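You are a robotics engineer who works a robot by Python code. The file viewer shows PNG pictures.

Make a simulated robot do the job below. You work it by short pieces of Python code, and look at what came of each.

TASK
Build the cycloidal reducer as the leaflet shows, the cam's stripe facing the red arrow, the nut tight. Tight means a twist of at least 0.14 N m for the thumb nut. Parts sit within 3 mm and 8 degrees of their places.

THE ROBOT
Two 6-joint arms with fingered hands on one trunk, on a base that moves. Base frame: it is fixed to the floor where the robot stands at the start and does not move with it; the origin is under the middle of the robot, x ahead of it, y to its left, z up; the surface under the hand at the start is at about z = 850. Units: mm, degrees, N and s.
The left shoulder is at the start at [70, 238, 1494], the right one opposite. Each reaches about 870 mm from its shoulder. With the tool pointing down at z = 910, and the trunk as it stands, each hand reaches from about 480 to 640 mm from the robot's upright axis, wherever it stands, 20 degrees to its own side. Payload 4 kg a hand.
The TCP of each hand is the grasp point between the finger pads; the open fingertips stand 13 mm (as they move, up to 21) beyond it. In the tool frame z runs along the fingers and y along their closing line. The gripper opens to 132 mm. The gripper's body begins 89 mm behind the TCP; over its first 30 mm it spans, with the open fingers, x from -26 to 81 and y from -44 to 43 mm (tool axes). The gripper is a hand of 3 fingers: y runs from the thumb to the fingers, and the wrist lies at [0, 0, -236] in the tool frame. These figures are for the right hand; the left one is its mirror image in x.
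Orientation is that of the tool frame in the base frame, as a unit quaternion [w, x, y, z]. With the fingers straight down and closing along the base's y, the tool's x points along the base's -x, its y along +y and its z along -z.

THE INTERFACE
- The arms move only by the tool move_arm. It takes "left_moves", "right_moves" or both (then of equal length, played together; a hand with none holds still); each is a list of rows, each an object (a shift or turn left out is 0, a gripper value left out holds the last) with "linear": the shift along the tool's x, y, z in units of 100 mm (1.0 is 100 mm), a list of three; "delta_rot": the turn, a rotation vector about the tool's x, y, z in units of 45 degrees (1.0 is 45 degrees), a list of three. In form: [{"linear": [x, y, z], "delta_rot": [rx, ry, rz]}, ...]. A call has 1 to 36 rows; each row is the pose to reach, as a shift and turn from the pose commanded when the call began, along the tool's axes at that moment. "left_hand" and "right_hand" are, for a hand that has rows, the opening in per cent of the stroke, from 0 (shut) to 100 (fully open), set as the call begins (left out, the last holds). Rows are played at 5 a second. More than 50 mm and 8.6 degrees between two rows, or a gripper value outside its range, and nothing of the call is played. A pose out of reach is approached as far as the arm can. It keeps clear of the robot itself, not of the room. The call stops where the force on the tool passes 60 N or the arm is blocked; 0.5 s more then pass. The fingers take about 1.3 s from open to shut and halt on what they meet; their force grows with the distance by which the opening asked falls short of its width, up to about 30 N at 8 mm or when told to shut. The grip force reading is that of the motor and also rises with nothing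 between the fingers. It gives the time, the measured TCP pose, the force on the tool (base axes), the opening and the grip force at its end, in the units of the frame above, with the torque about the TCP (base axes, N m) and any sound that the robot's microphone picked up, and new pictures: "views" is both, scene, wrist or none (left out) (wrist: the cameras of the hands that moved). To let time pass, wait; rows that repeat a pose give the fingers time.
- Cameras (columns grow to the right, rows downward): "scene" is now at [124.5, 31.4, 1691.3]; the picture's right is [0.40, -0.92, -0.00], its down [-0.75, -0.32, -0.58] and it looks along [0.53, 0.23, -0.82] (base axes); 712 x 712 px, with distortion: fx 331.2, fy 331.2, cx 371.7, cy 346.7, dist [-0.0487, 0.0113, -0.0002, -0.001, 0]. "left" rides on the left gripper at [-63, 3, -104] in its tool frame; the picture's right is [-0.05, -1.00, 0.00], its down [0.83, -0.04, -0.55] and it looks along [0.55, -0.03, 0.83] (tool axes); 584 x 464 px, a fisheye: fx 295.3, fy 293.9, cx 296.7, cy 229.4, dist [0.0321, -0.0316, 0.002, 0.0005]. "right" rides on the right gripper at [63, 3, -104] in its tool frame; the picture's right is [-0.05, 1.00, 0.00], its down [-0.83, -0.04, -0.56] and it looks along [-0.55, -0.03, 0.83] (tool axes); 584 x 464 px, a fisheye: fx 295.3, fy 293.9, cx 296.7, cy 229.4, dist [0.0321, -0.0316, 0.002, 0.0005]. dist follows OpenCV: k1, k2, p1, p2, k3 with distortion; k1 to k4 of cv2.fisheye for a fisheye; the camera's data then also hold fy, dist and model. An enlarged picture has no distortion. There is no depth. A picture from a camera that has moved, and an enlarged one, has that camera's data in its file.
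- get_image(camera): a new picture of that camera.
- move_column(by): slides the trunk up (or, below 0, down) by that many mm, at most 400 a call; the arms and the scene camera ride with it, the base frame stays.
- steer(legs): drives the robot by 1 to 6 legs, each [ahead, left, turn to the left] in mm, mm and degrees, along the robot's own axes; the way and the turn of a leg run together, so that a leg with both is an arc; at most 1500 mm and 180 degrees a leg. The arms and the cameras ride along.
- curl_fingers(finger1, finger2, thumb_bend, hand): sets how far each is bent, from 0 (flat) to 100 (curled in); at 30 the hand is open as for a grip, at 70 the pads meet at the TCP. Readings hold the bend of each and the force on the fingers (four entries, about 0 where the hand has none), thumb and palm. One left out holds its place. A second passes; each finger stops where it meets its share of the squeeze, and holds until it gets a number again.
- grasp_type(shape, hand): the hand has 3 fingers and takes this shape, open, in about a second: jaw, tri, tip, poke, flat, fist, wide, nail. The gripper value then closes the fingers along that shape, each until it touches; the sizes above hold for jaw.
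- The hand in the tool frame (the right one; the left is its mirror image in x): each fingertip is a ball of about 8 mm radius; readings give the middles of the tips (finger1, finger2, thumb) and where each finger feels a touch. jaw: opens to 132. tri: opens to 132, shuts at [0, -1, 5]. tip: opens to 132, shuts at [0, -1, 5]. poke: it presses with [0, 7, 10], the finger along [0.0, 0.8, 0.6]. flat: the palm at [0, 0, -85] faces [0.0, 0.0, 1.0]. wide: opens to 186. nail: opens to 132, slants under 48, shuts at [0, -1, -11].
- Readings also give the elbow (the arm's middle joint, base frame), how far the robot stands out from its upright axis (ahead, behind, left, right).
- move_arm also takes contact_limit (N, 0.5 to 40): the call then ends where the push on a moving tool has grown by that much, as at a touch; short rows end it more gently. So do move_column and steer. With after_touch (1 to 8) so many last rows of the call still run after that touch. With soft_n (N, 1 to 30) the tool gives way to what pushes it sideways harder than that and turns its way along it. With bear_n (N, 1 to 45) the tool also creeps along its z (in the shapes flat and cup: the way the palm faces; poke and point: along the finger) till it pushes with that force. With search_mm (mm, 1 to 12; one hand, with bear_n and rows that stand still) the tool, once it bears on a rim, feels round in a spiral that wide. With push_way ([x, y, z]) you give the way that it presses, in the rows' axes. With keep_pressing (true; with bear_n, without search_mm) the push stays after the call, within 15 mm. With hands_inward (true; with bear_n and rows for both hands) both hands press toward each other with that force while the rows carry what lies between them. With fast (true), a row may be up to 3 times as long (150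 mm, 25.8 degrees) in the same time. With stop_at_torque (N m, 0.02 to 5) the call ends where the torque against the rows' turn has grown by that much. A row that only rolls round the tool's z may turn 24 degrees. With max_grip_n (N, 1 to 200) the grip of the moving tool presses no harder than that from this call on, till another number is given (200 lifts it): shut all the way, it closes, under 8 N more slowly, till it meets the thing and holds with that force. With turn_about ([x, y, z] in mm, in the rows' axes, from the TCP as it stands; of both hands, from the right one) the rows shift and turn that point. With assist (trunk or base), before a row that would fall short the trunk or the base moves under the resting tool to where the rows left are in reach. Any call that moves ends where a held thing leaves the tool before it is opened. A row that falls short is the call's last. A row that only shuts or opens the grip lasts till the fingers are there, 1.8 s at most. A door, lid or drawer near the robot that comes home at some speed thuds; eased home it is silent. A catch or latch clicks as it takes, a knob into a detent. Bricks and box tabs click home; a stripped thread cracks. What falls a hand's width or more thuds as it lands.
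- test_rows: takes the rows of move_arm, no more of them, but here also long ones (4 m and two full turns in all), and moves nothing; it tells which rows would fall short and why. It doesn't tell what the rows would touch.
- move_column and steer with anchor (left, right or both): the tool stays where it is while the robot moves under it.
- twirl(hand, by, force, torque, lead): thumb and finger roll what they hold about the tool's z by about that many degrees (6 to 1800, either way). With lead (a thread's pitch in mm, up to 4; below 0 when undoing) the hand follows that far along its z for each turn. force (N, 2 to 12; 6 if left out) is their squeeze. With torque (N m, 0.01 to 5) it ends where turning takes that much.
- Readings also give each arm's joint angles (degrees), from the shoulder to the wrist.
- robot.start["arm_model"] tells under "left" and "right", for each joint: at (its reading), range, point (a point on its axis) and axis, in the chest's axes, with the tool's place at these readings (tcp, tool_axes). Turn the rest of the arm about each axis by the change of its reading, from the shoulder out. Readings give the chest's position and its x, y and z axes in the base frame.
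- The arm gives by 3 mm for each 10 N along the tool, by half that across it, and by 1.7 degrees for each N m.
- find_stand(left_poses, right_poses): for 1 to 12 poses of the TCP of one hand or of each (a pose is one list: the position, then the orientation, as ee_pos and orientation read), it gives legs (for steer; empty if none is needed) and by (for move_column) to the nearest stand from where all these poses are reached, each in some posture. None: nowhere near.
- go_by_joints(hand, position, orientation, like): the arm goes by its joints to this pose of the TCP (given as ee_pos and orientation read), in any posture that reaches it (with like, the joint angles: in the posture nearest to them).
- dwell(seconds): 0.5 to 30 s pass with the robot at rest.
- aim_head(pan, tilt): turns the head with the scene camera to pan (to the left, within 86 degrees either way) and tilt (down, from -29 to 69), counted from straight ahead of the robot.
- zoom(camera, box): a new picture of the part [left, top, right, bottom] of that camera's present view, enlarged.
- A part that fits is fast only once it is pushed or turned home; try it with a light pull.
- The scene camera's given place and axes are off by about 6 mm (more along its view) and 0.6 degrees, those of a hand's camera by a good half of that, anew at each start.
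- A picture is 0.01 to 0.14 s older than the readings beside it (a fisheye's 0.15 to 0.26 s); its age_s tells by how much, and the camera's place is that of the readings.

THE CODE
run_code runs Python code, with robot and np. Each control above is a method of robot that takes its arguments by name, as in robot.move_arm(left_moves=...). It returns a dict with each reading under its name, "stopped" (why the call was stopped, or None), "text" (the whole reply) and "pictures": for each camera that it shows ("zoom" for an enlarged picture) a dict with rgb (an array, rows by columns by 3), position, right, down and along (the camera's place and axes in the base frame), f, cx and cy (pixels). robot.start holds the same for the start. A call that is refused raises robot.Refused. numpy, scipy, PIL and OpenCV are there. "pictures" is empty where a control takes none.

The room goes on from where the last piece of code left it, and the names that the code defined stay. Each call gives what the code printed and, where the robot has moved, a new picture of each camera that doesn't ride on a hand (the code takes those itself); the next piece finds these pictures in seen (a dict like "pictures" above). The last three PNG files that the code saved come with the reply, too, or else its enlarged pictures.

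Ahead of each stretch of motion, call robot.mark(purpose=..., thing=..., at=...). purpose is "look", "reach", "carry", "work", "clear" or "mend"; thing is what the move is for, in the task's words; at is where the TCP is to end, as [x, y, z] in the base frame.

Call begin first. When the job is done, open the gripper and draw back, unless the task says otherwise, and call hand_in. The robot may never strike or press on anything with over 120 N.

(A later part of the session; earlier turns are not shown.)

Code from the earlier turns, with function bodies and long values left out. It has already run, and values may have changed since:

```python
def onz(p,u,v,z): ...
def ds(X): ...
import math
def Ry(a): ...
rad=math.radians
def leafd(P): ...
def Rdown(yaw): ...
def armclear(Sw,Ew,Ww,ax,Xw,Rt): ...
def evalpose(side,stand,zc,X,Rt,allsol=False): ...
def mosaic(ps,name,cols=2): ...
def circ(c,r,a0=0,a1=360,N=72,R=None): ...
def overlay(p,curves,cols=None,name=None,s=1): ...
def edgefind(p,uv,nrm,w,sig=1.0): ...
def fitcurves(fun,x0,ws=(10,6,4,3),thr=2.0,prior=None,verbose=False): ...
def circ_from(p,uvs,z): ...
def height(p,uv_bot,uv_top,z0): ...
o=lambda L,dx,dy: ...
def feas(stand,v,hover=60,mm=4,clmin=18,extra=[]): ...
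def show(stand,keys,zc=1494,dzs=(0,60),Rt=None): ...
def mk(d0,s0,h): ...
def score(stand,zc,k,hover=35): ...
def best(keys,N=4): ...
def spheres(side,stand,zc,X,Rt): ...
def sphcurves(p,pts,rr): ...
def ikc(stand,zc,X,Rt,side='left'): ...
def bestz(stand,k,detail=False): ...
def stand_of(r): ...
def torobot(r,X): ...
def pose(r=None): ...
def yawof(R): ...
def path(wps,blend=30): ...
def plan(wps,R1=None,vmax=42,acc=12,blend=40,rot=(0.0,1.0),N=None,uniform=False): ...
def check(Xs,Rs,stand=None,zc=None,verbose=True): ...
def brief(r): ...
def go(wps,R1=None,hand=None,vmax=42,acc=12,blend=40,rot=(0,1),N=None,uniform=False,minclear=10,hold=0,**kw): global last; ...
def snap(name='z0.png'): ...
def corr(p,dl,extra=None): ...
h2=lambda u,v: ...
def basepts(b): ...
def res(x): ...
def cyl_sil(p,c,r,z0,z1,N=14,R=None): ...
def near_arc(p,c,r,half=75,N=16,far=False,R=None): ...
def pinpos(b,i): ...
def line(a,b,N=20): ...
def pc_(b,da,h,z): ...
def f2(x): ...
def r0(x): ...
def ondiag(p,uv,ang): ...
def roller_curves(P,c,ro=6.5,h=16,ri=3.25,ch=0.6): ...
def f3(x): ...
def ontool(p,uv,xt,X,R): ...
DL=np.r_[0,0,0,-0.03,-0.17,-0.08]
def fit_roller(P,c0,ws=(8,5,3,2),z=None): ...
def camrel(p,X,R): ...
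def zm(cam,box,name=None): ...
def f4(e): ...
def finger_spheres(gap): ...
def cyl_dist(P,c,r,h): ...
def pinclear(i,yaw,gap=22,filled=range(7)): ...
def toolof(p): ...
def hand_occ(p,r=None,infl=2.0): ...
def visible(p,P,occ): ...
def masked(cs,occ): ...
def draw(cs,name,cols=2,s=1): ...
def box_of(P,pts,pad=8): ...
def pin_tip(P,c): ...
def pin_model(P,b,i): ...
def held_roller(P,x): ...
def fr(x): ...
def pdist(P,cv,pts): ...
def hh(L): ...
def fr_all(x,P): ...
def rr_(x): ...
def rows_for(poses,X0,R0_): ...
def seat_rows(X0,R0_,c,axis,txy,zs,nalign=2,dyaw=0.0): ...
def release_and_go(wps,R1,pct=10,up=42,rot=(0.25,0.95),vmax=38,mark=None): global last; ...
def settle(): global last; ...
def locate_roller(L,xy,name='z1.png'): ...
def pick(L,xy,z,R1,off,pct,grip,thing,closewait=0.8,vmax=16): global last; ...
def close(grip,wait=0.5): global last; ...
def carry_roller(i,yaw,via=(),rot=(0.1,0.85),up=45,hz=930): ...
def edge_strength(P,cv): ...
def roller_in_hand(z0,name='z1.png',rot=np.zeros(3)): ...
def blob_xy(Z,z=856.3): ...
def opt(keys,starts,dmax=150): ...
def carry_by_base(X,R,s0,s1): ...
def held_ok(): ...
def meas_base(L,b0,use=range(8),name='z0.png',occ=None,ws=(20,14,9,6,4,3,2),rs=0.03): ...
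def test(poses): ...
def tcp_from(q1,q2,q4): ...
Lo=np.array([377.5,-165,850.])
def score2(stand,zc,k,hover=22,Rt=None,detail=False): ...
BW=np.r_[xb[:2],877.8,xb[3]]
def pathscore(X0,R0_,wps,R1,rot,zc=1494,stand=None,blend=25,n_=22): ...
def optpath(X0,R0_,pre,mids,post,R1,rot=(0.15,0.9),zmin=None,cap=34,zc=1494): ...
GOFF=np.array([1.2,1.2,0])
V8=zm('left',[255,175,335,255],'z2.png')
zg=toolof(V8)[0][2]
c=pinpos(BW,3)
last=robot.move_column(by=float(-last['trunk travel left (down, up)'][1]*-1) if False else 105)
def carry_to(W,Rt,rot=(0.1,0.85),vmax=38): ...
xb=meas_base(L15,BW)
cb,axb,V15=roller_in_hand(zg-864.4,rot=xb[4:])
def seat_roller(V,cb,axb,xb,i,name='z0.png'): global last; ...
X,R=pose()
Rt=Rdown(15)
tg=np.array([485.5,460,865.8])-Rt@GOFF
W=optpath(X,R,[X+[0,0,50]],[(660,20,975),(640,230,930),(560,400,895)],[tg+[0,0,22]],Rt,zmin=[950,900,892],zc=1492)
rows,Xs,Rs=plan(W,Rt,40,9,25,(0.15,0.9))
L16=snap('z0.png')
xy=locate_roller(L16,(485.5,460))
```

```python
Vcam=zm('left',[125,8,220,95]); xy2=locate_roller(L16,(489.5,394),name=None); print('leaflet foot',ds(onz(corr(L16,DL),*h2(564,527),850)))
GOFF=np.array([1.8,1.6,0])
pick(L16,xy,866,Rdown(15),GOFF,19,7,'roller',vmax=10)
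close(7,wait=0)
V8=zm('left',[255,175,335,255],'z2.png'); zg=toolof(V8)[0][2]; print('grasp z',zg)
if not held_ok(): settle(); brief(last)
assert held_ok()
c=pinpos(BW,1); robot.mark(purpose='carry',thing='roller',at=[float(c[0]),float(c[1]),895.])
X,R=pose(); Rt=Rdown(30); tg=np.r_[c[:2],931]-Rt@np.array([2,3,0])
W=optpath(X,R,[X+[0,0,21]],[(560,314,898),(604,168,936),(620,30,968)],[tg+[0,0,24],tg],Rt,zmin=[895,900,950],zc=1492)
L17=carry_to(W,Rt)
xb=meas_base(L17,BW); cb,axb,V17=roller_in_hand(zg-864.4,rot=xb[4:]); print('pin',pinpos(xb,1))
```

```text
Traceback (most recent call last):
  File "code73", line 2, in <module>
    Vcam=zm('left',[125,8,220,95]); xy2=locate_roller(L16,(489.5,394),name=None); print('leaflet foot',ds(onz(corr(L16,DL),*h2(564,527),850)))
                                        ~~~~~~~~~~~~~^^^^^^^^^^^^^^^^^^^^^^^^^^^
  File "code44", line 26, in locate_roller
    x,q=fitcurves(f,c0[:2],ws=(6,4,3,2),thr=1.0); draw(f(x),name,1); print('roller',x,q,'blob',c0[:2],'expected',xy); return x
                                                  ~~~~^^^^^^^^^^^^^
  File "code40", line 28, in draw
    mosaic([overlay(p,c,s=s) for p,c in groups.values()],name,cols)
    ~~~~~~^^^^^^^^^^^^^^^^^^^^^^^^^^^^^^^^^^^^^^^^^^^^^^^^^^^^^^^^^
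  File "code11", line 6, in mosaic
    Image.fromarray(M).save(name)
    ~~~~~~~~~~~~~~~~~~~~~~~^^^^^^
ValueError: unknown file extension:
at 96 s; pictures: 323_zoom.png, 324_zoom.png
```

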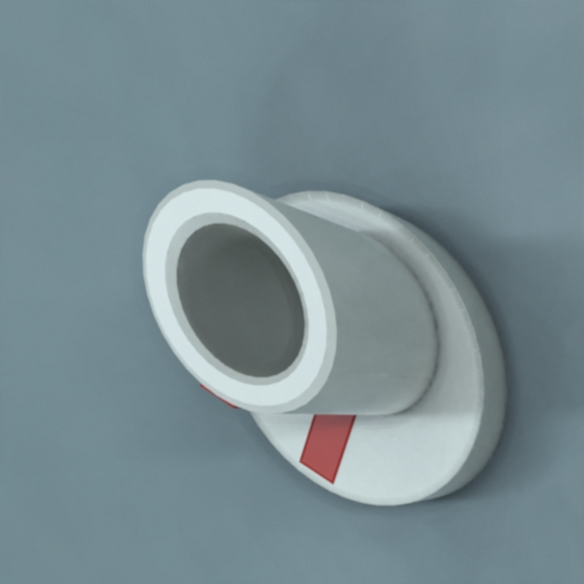

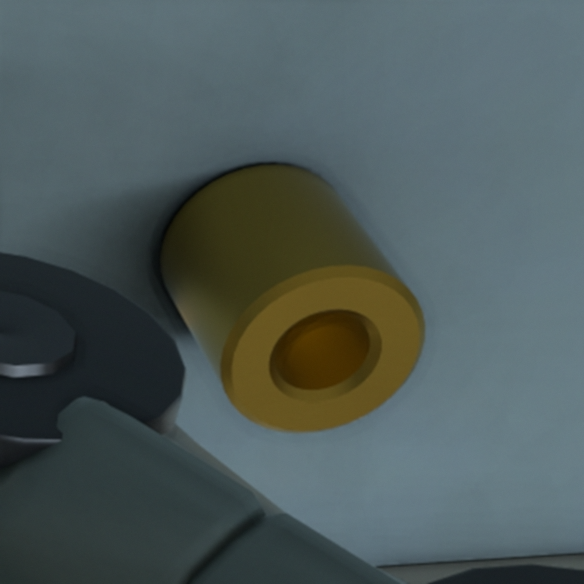

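```python
xy2=locate_roller(L16,(489.5,394),name='z3.png'); print('leaflet foot',ds(onz(corr(L16,DL),*h2(564,527),850)))
GOFF=np.array([1.8,1.6,0])
pick(L16,xy,866,Rdown(15),GOFF,19,7,'roller',vmax=10)
close(7,wait=0)
V8=zm('left',[255,175,335,255],'z2.png'); zg=toolof(V8)[0][2]; print('grasp z',zg)
if not held_ok(): settle(); brief(last)
assert held_ok()
c=pinpos(BW,1); robot.mark(purpose='carry',thing='roller',at=[float(c[0]),float(c[1]),895.])
X,R=pose(); Rt=Rdown(30); tg=np.r_[c[:2],931]-Rt@np.array([2,3,0])
W=optpath(X,R,[X+[0,0,21]],[(560,314,898),(604,168,936),(620,30,968)],[tg+[0,0,24],tg],Rt,zmin=[895,900,950],zc=1492)
L17=carry_to(W,Rt)
xb=meas_base(L17,BW); cb,axb,V17=roller_in_hand(zg-864.4,rot=xb[4:]); print('pin',pinpos(xb,1))
```

```text
roller [489.7  393.59] (0.4, 110) blob [489.63 392.97] expected (489.5, 394)
leaflet foot [569.57 254.12 850.  ]
  rows 4 clear 38 (9, array([489., 455., 865.])) joint margin 6.9 q end [-52.  59.   0.  64.  97. -32.  84.] min elbow 64 max dq 3.5
t 97.4 pos [489.6 455.4 865.3] yaw 15.2 tilt [-0.23 -0.03] F [-0.6, 0.4, -0.5] T [0.0, -0.01, -0.01] gap 24.0 grip 0.1 ff [0.1, 0.0, 0.0, 0.1, 0.0, 0.0] tips [[-12.6, 20.1, 6.0], [12.1, 20.0, 5.1], [0.6, -22.1, 3.7]] zc 1491.3  
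   | left joints allow a turn about the tool's z of: [250.0, -90.0]
t 98.8 pos [490.  455.3 865.5] yaw 15.2 tilt [-0.23 -0.03] F [-0.7, -0.9, -0.5] T [-0.01, -0.03, -0.04] gap 3.6 grip 7.4 ff [2.9, 4.1, 0.1, 0.0, 5.5, 0.0] tips [[-12.1, 8.5, 4.6], [12.7, 11.1, 5.3], [-0.4, -9.4, 4.4]] zc 1491.3  
   | left_mean force: [0.08, 0.0, -0.12]
   | left_touch: [[-5.4, 5.7, 5.0], [7.6, 7.4, 5.1], [0.1, -3.2, 3.4]]
   | right_mean force: [0.01, -0.22, -0.37]
   | left joints allow a turn about the tool's z of: [250.0, -90.0]
grasp z 864.2856932158937
via [[564.0, 269.0, 899.0], [600.0, 156.0, 928.0], [626.0, 35.0, 958.0]] len 602 scores [39, 43, 37, 34, 34, 37, 44, 48, 47, 47, 48, 49, 49, 44, 38, 34, 34, 35, 39, 54, 47, 32]
  rows 20 clear 34 (25, array([623.,  44., 955.])) joint margin 4.5 q end [ -6.  -5.   0. 101.  -5. -95. 144.] min elbow 65 max dq 13.1
t 104.0 pos [595.7 -80.4 932.7] yaw 30.0 tilt [0.11 0.03] F [0.0, 0.1, 0.6] T [-0.02, 0.0, 0.01] gap 2.6 grip 5.1 ff [2.5, 5.2, 0.0, 0.0, 4.4, 0.1] tips [[-12.1, 8.5, 4.6], [12.7, 11.1, 5.3], [-0.4, -9.4, 4.4]] zc 1492.0  
   | left_touch: [[-5.6, 6.1, 4.7], [7.2, 7.5, 4.9], [1.9, -3.4, 3.9]]
   | left joints allow a turn about the tool's z of: [310.0, -20.0]
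base [ 638.09 -107.88  877.18 -157.33] rot [ 0.01 -0.03 -0.02] (0.43, 306) pins [1, 2, 3, 4, 5, 6, 7]
in hand [2.57 3.28 1.14 2.34 2.25] (0.32, 134) bottom [592.64 -80.27 915.5 ] axis [0.01 0.06 1.  ]
pin [594.26 -83.83 877.18]
at 105 s; pictures: scene, z2.png, z0.png, z1.png
```

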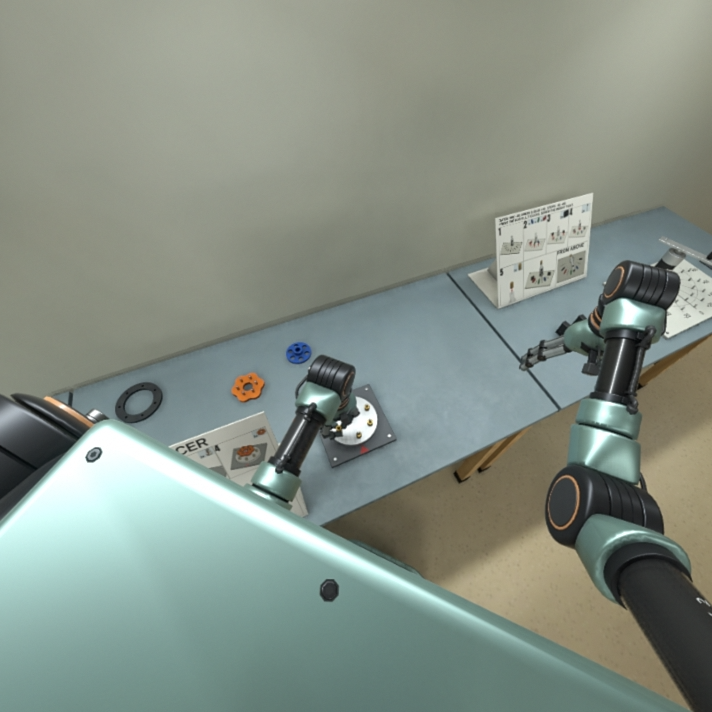

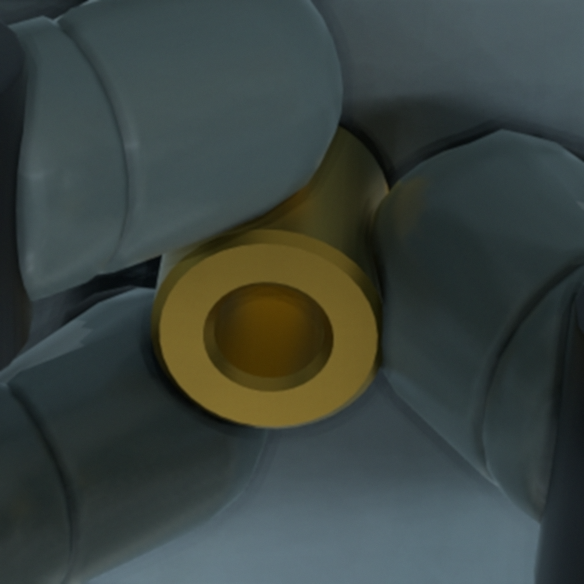

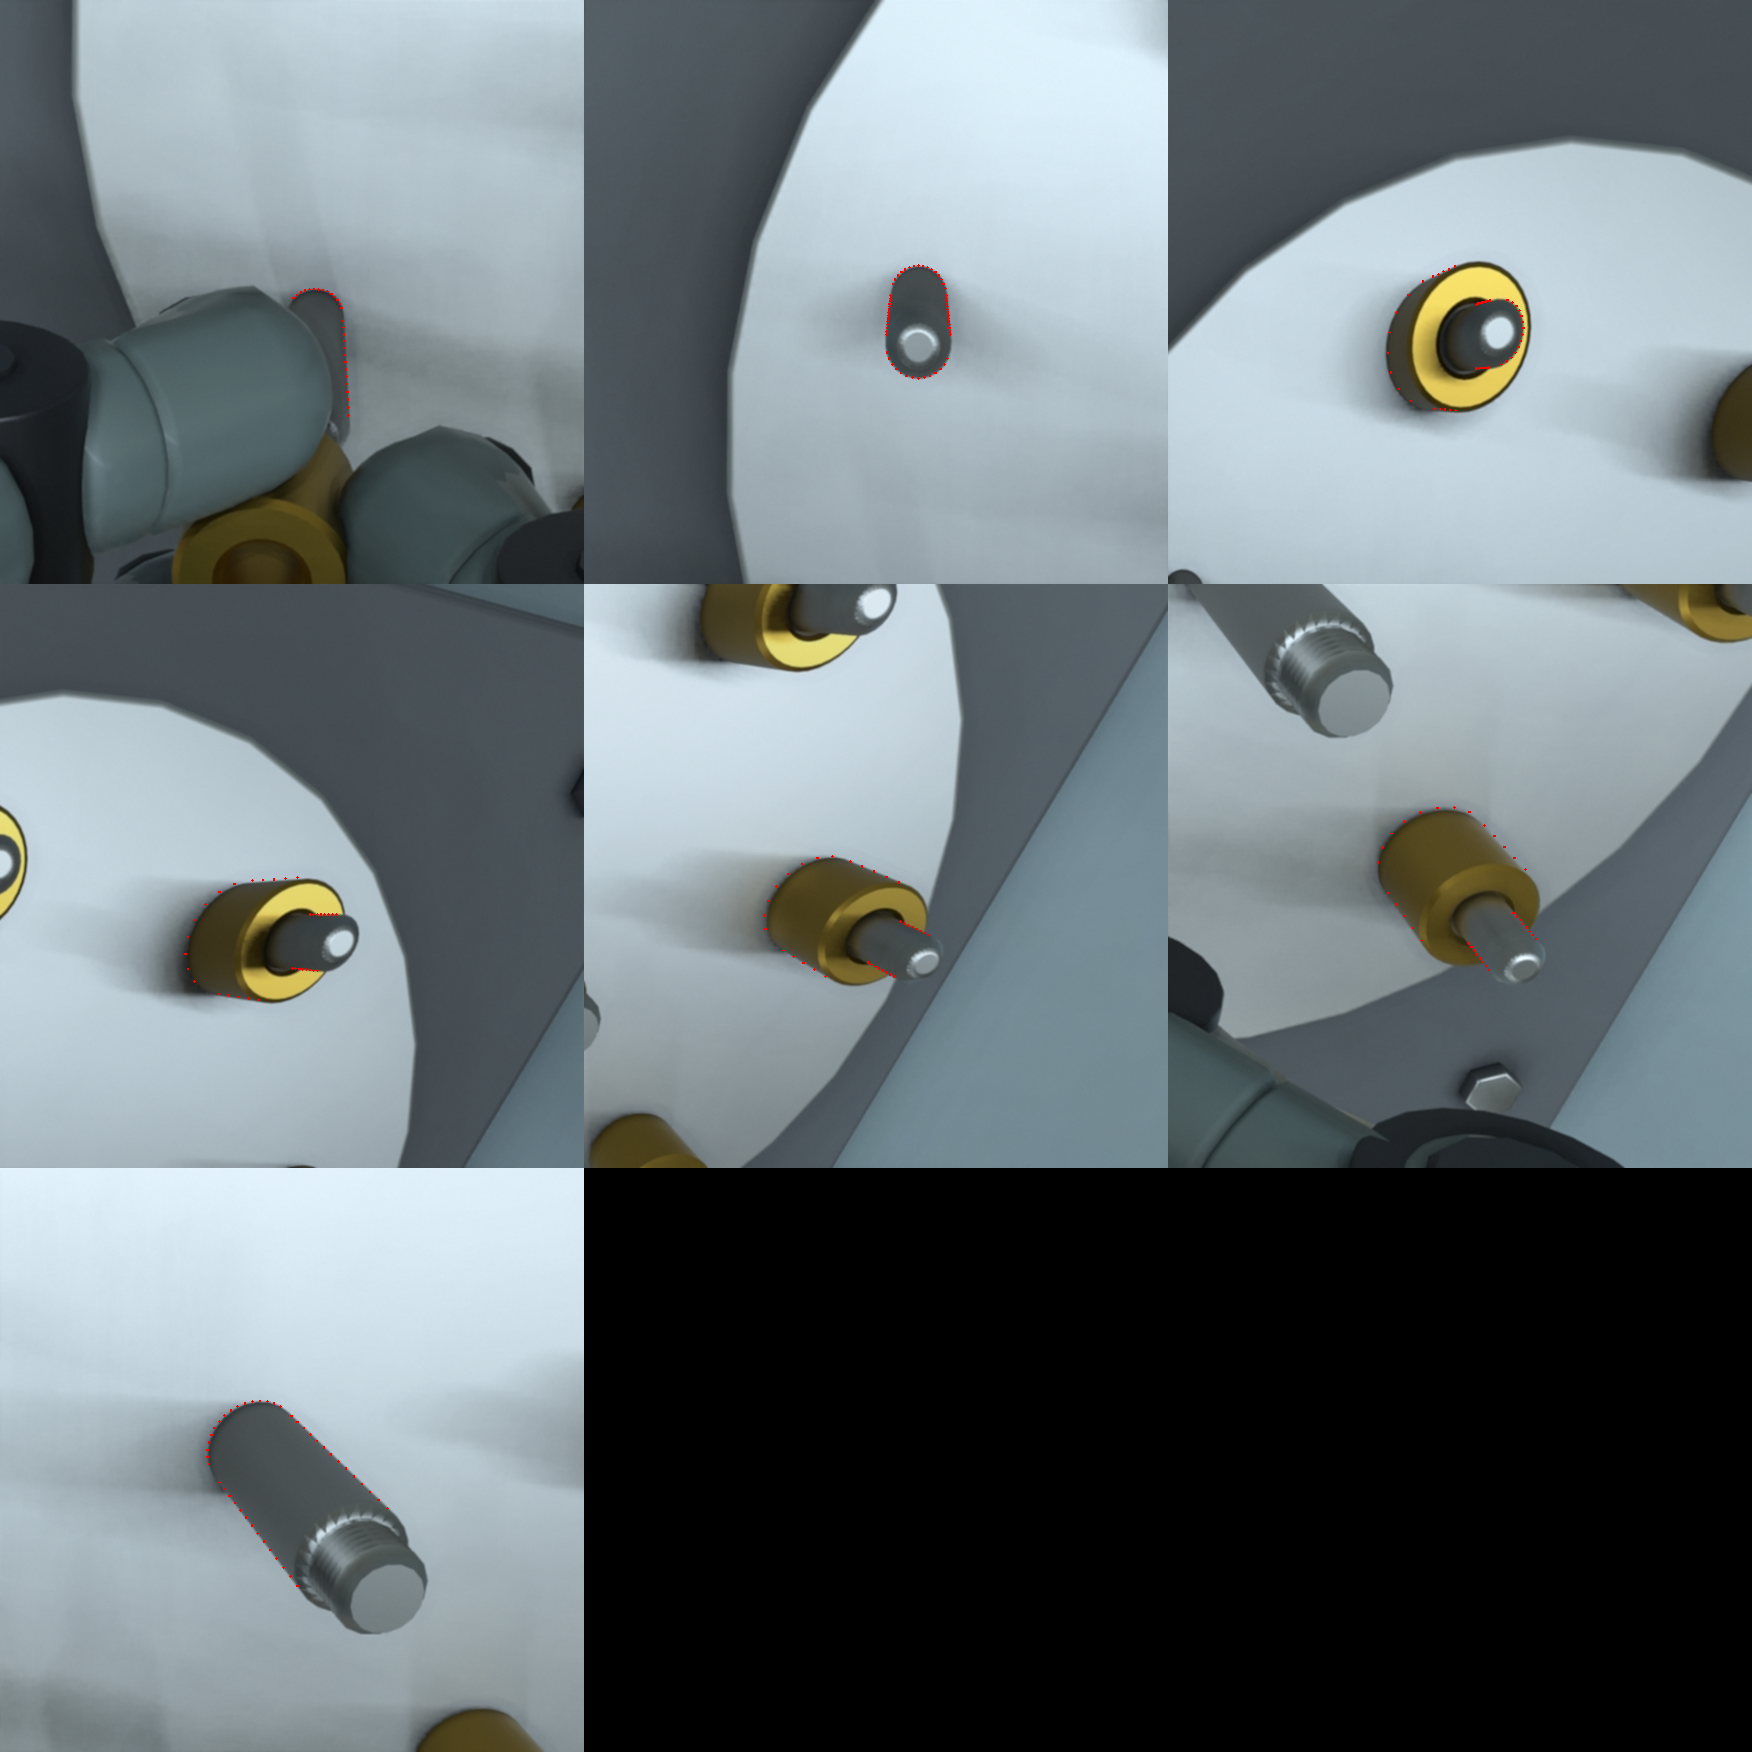

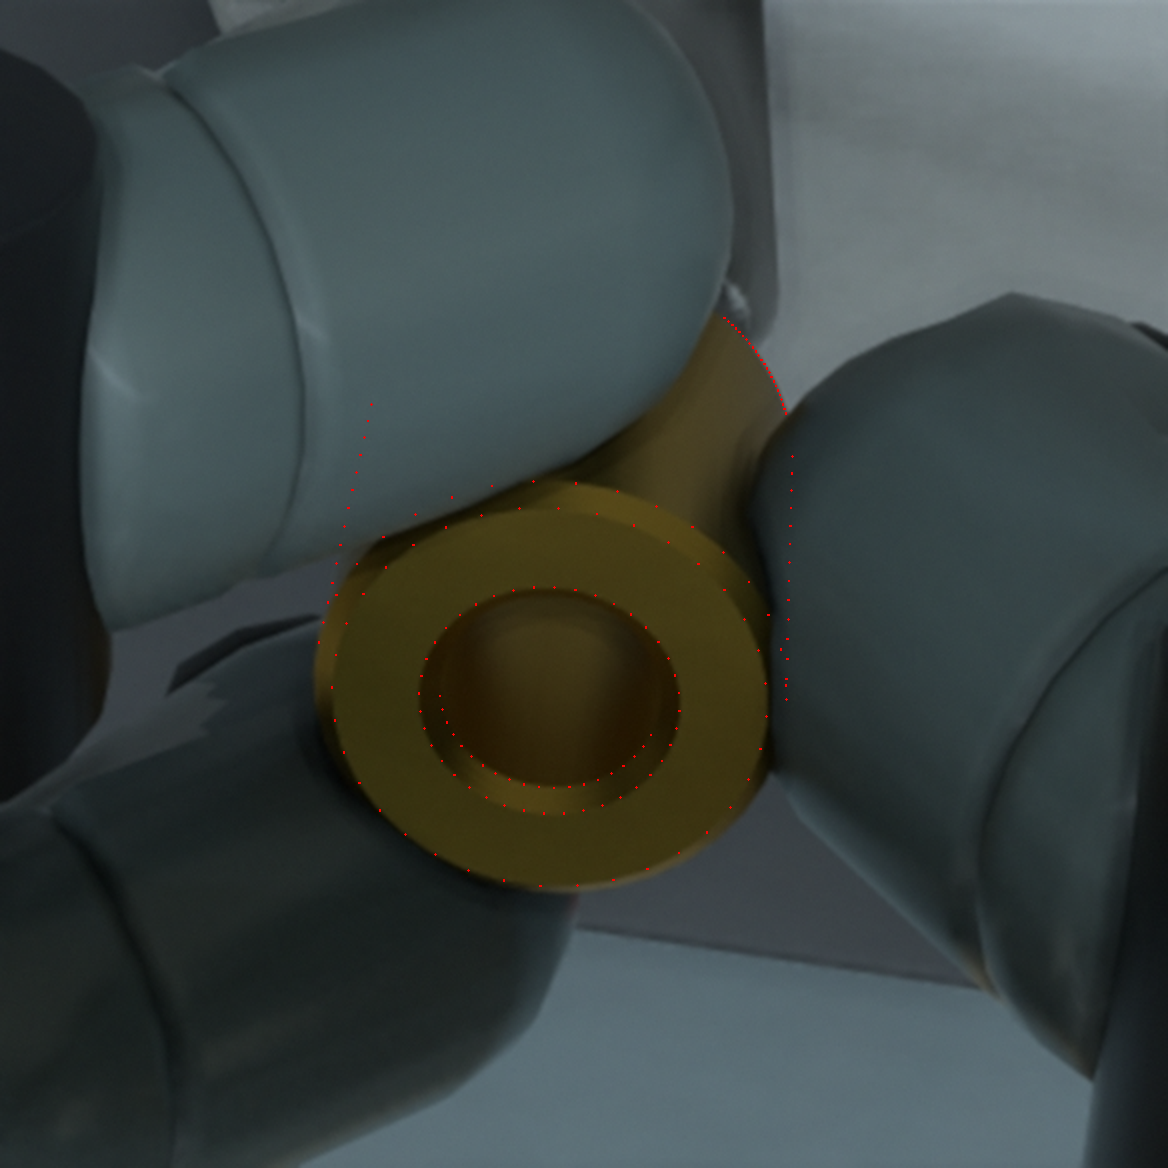

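```python
def seat_roller(V,cb,axb,xb,i,name='z0.png',k=1.0):
    global last
    X,R=toolof(V); pp=pinpos(xb,i); zb=xb[2]; h0=cb[2]-zb
    ax=np.r_[axb[:2]*k,0]; ax[2]=math.sqrt(1-ax@ax)
    zs=[zb+h for h in (h0-1.5,h0-4,31.0,28.6,25.8,21.3,16.3,11.3,6.7,3.2,1.2,0,-0.6)]
    rows,poses=seat_rows(X,R,cb,ax,pp[:2],zs); cl,mm=check([p[0] for p in poses],[p[1] for p in poses]); assert cl>8 and mm>0.7
    assert 'every row' in robot.test_rows(left_moves=rows)['text']
    last=robot.move_arm(left_moves=rows,contact_limit=3); brief(last)
    V=zm('left',[235,155,355,275],name); print('expected TCP',poses[-2][0],'got',toolof(V)[0])
seat_roller(V17,cb,axb,xb,1,k=0.5)
```

```text
rows 13 clear 75 (9, array([598., -85., 894.])) joint margin 3.2 q end [ -5.  -5.   0.  93.  -7. -88. 145.] min elbow 93 max dq 1.7
t 107.3 pos [598.  -85.  895.5] yaw 30.0 tilt [0.61 1.71] F [0.3, 0.5, 1.3] T [-0.02, 0.0, 0.01] gap 3.5 grip 4.4 ff [2.7, 5.2, 0.1, 0.0, 5.7, 0.0] tips [[-12.1, 8.5, 4.6], [12.7, 11.1, 5.3], [-0.2, -8.8, 4.2]] zc 1492.1  
   | left_touch: [[-5.8, 6.0, 4.7], [6.8, 6.7, 5.0], [2.2, -4.5, 5.6]]
   | left joints allow a turn about the tool's z of: [310.0, -20.0]
expected TCP [598.22 -84.93 894.78] got [598.48 -84.36 894.74]
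at 107 s; pictures: scene, z0.png
```

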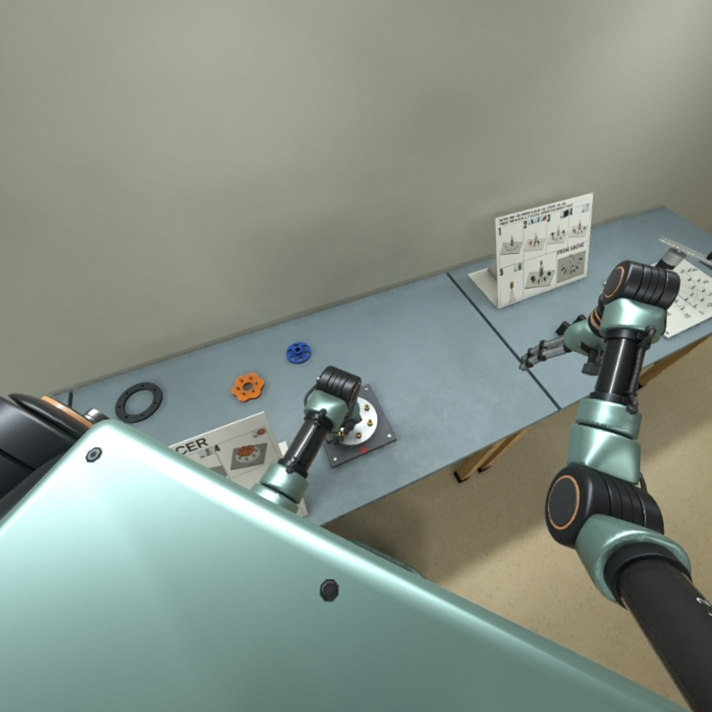

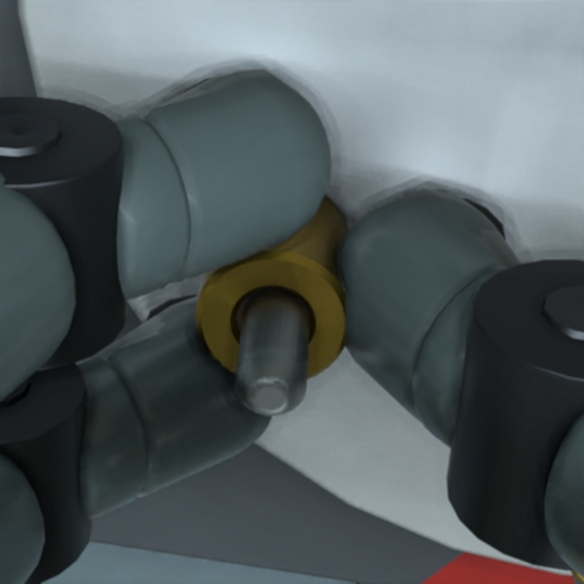

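```python
filled=[6,5,0,4,3,1]
Lo[0]+=1.5
X,R=pose(); Rt=Rdown(22)@Ry(rad(4)); tg=np.r_[xy2,866.3]-Rt@GOFF
print([ (np.round(r[0]).tolist(),round(r[1]),r[2]) for r in (ikc(stand_of(last),1492,tg+[0,0,z],Rt) for z in (0,22))])
W=optpath(X,R,[X+[0,0,48]],[(620,30,968),(604,168,936),(555,300,896)],[tg+[0,0,22]],Rt,zmin=[950,900,892],zc=1492,cap=37)
rows,Xs,Rs=plan(W,Rt,38,9,20,(0.15,0.9)); cl,mm=check(Xs,Rs); tx=robot.test_rows(left_moves=rows)['text']; print(tx); assert 'every row' in tx and cl>25
release_and_go(W[1:],Rt,pct=12,up=48,rot=(0.15,0.9),mark=('roller','roller',tg))
settle(); L18=snap('z0.png'); xy=locate_roller(L18,xy2)
```

```text
[([-52.0, 60.0, 0.0, 74.0, 84.0, -36.0, 109.0], 35, 9), ([-61.0, 68.0, 0.0, 80.0, 90.0, -31.0, 112.0], 49, 20)]
via [[634.0, 35.0, 964.0], [595.0, 148.0, 929.0], [542.0, 287.0, 893.0]] len 559 scores [26, 22, 37, 60, 44, 37, 39, 37, 37, 39, 42, 45, 46, 44, 43, 43, 44, 45, 44, 39, 37, 37]
  rows 19 clear 37 (25, array([626.,  57., 957.])) joint margin 3.2 q end [-61.  68.   0.  80.  90. -31. 112.] min elbow 80 max dq 9.2
every row is in reach
left fingertips at the last pose, as now bent (base frame): [[499.0, 404.0, 879.0], [475.0, 397.0, 881.0], [494.0, 383.0, 881.0]]
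  rows 19 clear 37 (25, array([626.,  57., 957.])) joint margin 3.2 q end [-61.  68.   0.  80.  90. -31. 112.] min elbow 80 max dq 9.2
t 108.8 pos [597.9 -85.3 895.8] yaw 30.0 tilt [0.64 1.59] F [-0.6, 0.1, 0.5] T [0.0, 0.0, -0.02] gap 18.0 grip 0.1 ff [0.0, 0.0, 0.0, 0.0, 1.9, 0.0] tips [[-12.3, 16.1, 5.0], [12.0, 15.4, 4.8], [-0.8, -18.6, 3.8]] zc 1492.1  
   | left_mean force: [-0.13, 0.32, 1.15]
   | left_touch: [-, -, [5.3, -20.9, 14.4]]
   | right_mean force: [0.08, 0.02, -0.16]
   | left joints allow a turn about the tool's z of: [310.0, -20.0]
t 113.9 pos [492.5 391.4 884.2] yaw 22.3 tilt [-3.53 -1.63] F [-0.2, 0.3, -0.4] T [0.01, 0.0, -0.01] gap 15.3 grip 0.1 ff [0.1, 0.0, 0.0, 0.0, 0.0, 0.0] tips [[-12.3, 16.1, 5.0], [12.0, 15.4, 4.8], [-0.5, -17.2, 5.3]] zc 1490.8  
   | left joints allow a turn about the tool's z of: [280.0, -60.0]
roller [490.17 393.22] (0.47, 94) blob [490.   393.05] expected [489.7  393.59]
at 114 s; pictures: scene, z0.png, z1.png
```

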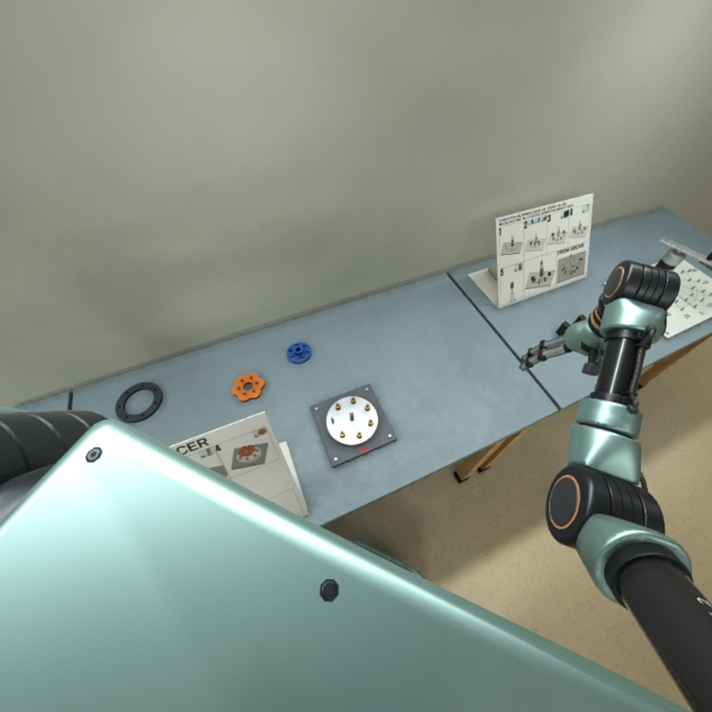

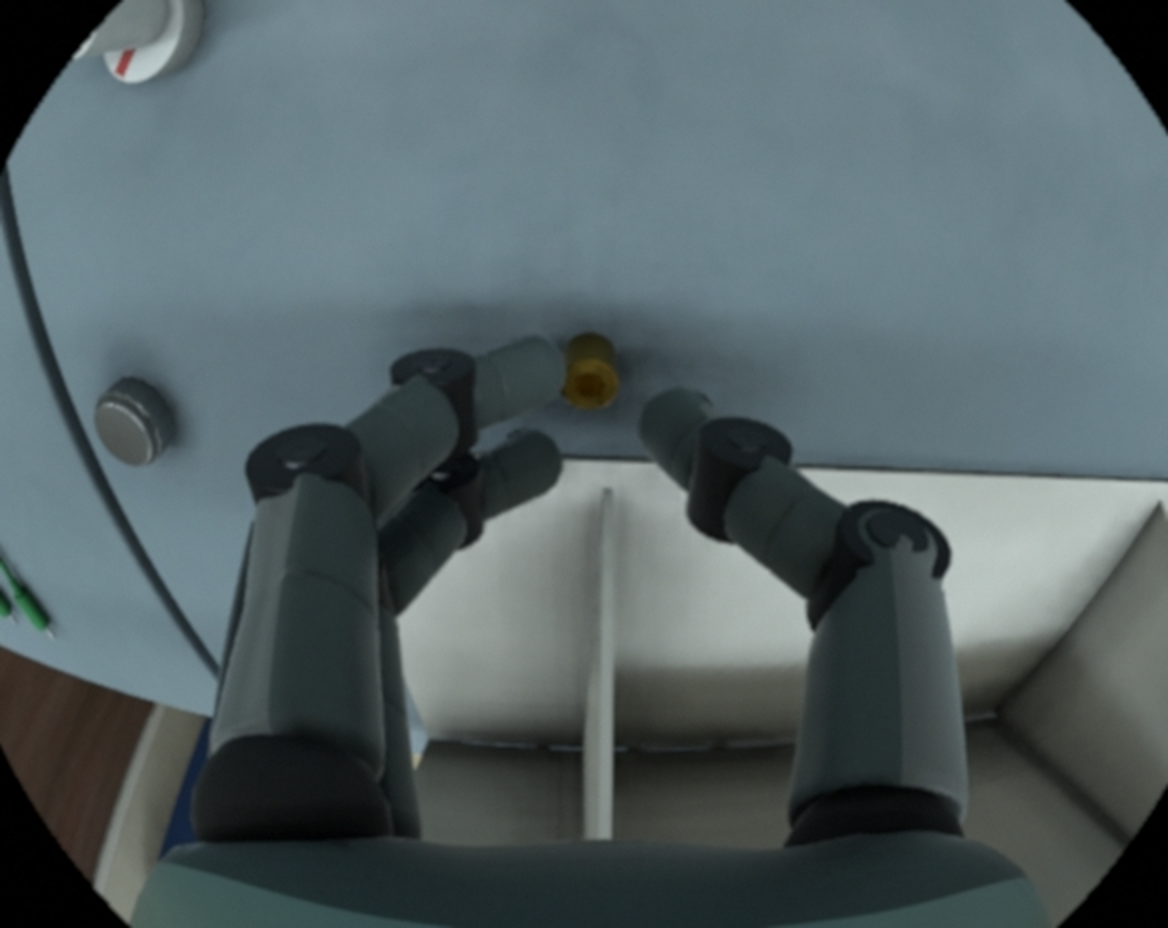

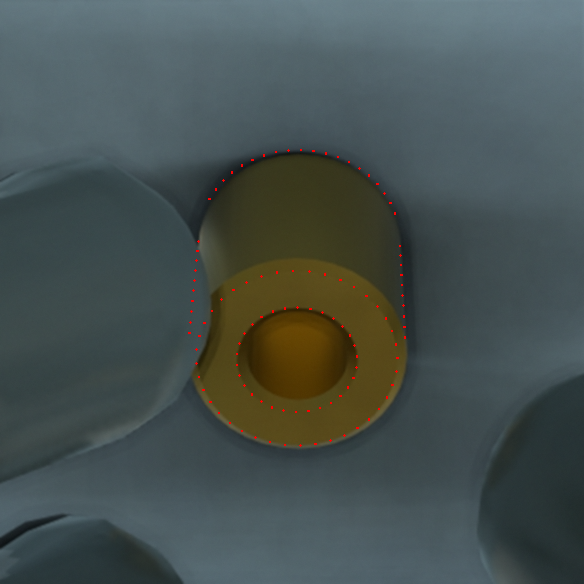

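```python
Vnut=zm('left',[38,180,98,240])
Rt=Rdown(22)@Ry(rad(4))
pick(L18,xy,866.3,Rt,[2.0,1.6,0],19,7,'roller',vmax=10)
close(7,wait=0)
V8=zm('left',[255,175,335,255],'z2.png'); zg=toolof(V8)[0][2]; print('grasp z',zg)
if not held_ok(): settle(); brief(last)
assert held_ok()
c=pinpos(BW,2); robot.mark(purpose='carry',thing='roller',at=[float(c[0]),float(c[1]),895.])
X,R=pose(); Rt=Rdown(40)@Ry(rad(3)); tg=np.r_[c[:2]+[1,-2.5],931]-Rt@np.array([2,3,0])
W=optpath(X,R,[X+[0,0,20]],[(545,287,895),(598,150,930),(630,35,964)],[tg+[0,0,22],tg],Rt,zmin=[893,900,950],zc=1492,cap=37)
rows,Xs,Rs=plan(W,Rt,38,9,25,(0.1,0.85)); tx=robot.test_rows(left_moves=rows)['text']; assert 'every row' in tx
L19=carry_to(W,Rt)
xb=meas_base(L19,BW); cb,axb,V19=roller_in_hand(1.5,rot=xb[4:]); print('pin',pinpos(xb,2))
```

```text
rows 4 clear 36 (8, array([492., 392., 867.])) joint margin 6.9 q end [-53.  61.   0.  75.  84. -36. 110.] min elbow 75 max dq 3.0
t 115.4 pos [491.8 392.3 867. ] yaw 21.8 tilt [-3.63 -1.75] F [0.1, -0.5, -0.1] T [0.02, -0.02, 0.0] gap 23.2 grip 0.2 ff [0.0, 0.1, 0.0, 0.1, 0.1, 0.0] tips [[-12.2, 20.4, 5.3], [11.9, 20.0, 5.0], [0.1, -22.2, 4.4]] zc 1490.9  
   | left joints allow a turn about the tool's z of: [280.0, -60.0]
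t 116.9 pos [492.1 392.4 867.1] yaw 21.8 tilt [-3.65 -1.64] F [-0.5, -0.5, 0.2] T [0.03, 0.03, 0.01] gap 3.2 grip 6.9 ff [3.4, 4.2, 0.1, 0.0, 5.6, 0.0] tips [[-12.0, 7.9, 5.7], [12.0, 11.1, 5.2], [0.1, -9.6, 4.2]] zc 1490.8  
   | left_mean force: [0.0, -0.03, 0.26]
   | left_touch: [[-5.6, 7.6, 4.6], [5.7, 8.9, 4.6], [1.0, -1.6, 3.9]]
   | right_mean force: [-0.2, 0.07, 0.16]
   | left joints allow a turn about the tool's z of: [280.0, -60.0]
grasp z 866.4382950490805
via [[534.0, 298.0, 895.0], [594.0, 140.0, 936.0], [627.0, 41.0, 966.0]] len 517 scores [36, 39, 37, 39, 42, 45, 45, 46, 48, 50, 50, 48, 46, 44, 41, 37, 38, 38, 36, 39, 43, 40]
  rows 18 clear 36 (12, array([630.,  -6., 960.])) joint margin 6.6 q end [ -1.   4.   0.  96.   7. -96. 156.] min elbow 76 max dq 9.1
t 121.4 pos [634.1 -58.  930.6] yaw 39.8 tilt [-2.6  -1.91] F [-1.0, -0.3, -0.5] T [-0.01, -0.01, -0.01] gap 2.9 grip 6.5 ff [4.4, 4.6, 0.0, 0.0, 5.1, 0.1] tips [[-12.0, 7.9, 5.7], [12.0, 11.1, 5.2], [0.1, -9.6, 4.2]] zc 1492.6  
   | left_touch: [[-6.2, 6.6, 4.7], [5.8, 8.8, 5.0], [-0.2, -1.1, 4.2]]
   | left joints allow a turn about the tool's z of: [320.0, -10.0]
base [ 638.17 -106.81  877.44 -157.26] rot [-0.02 -0.   -0.  ] (0.37, 206) pins [0, 1, 3, 4, 5, 7]
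in hand [ 2.56  3.86  2.7   3.44 -1.55] (0.39, 125) bottom [629.74 -56.92 911.38] axis [-0.01  0.06  1.  ]
pin [629.58 -57.55 877.44]
at 122 s; pictures: scene, z2.png, z0.png, z1.png
```

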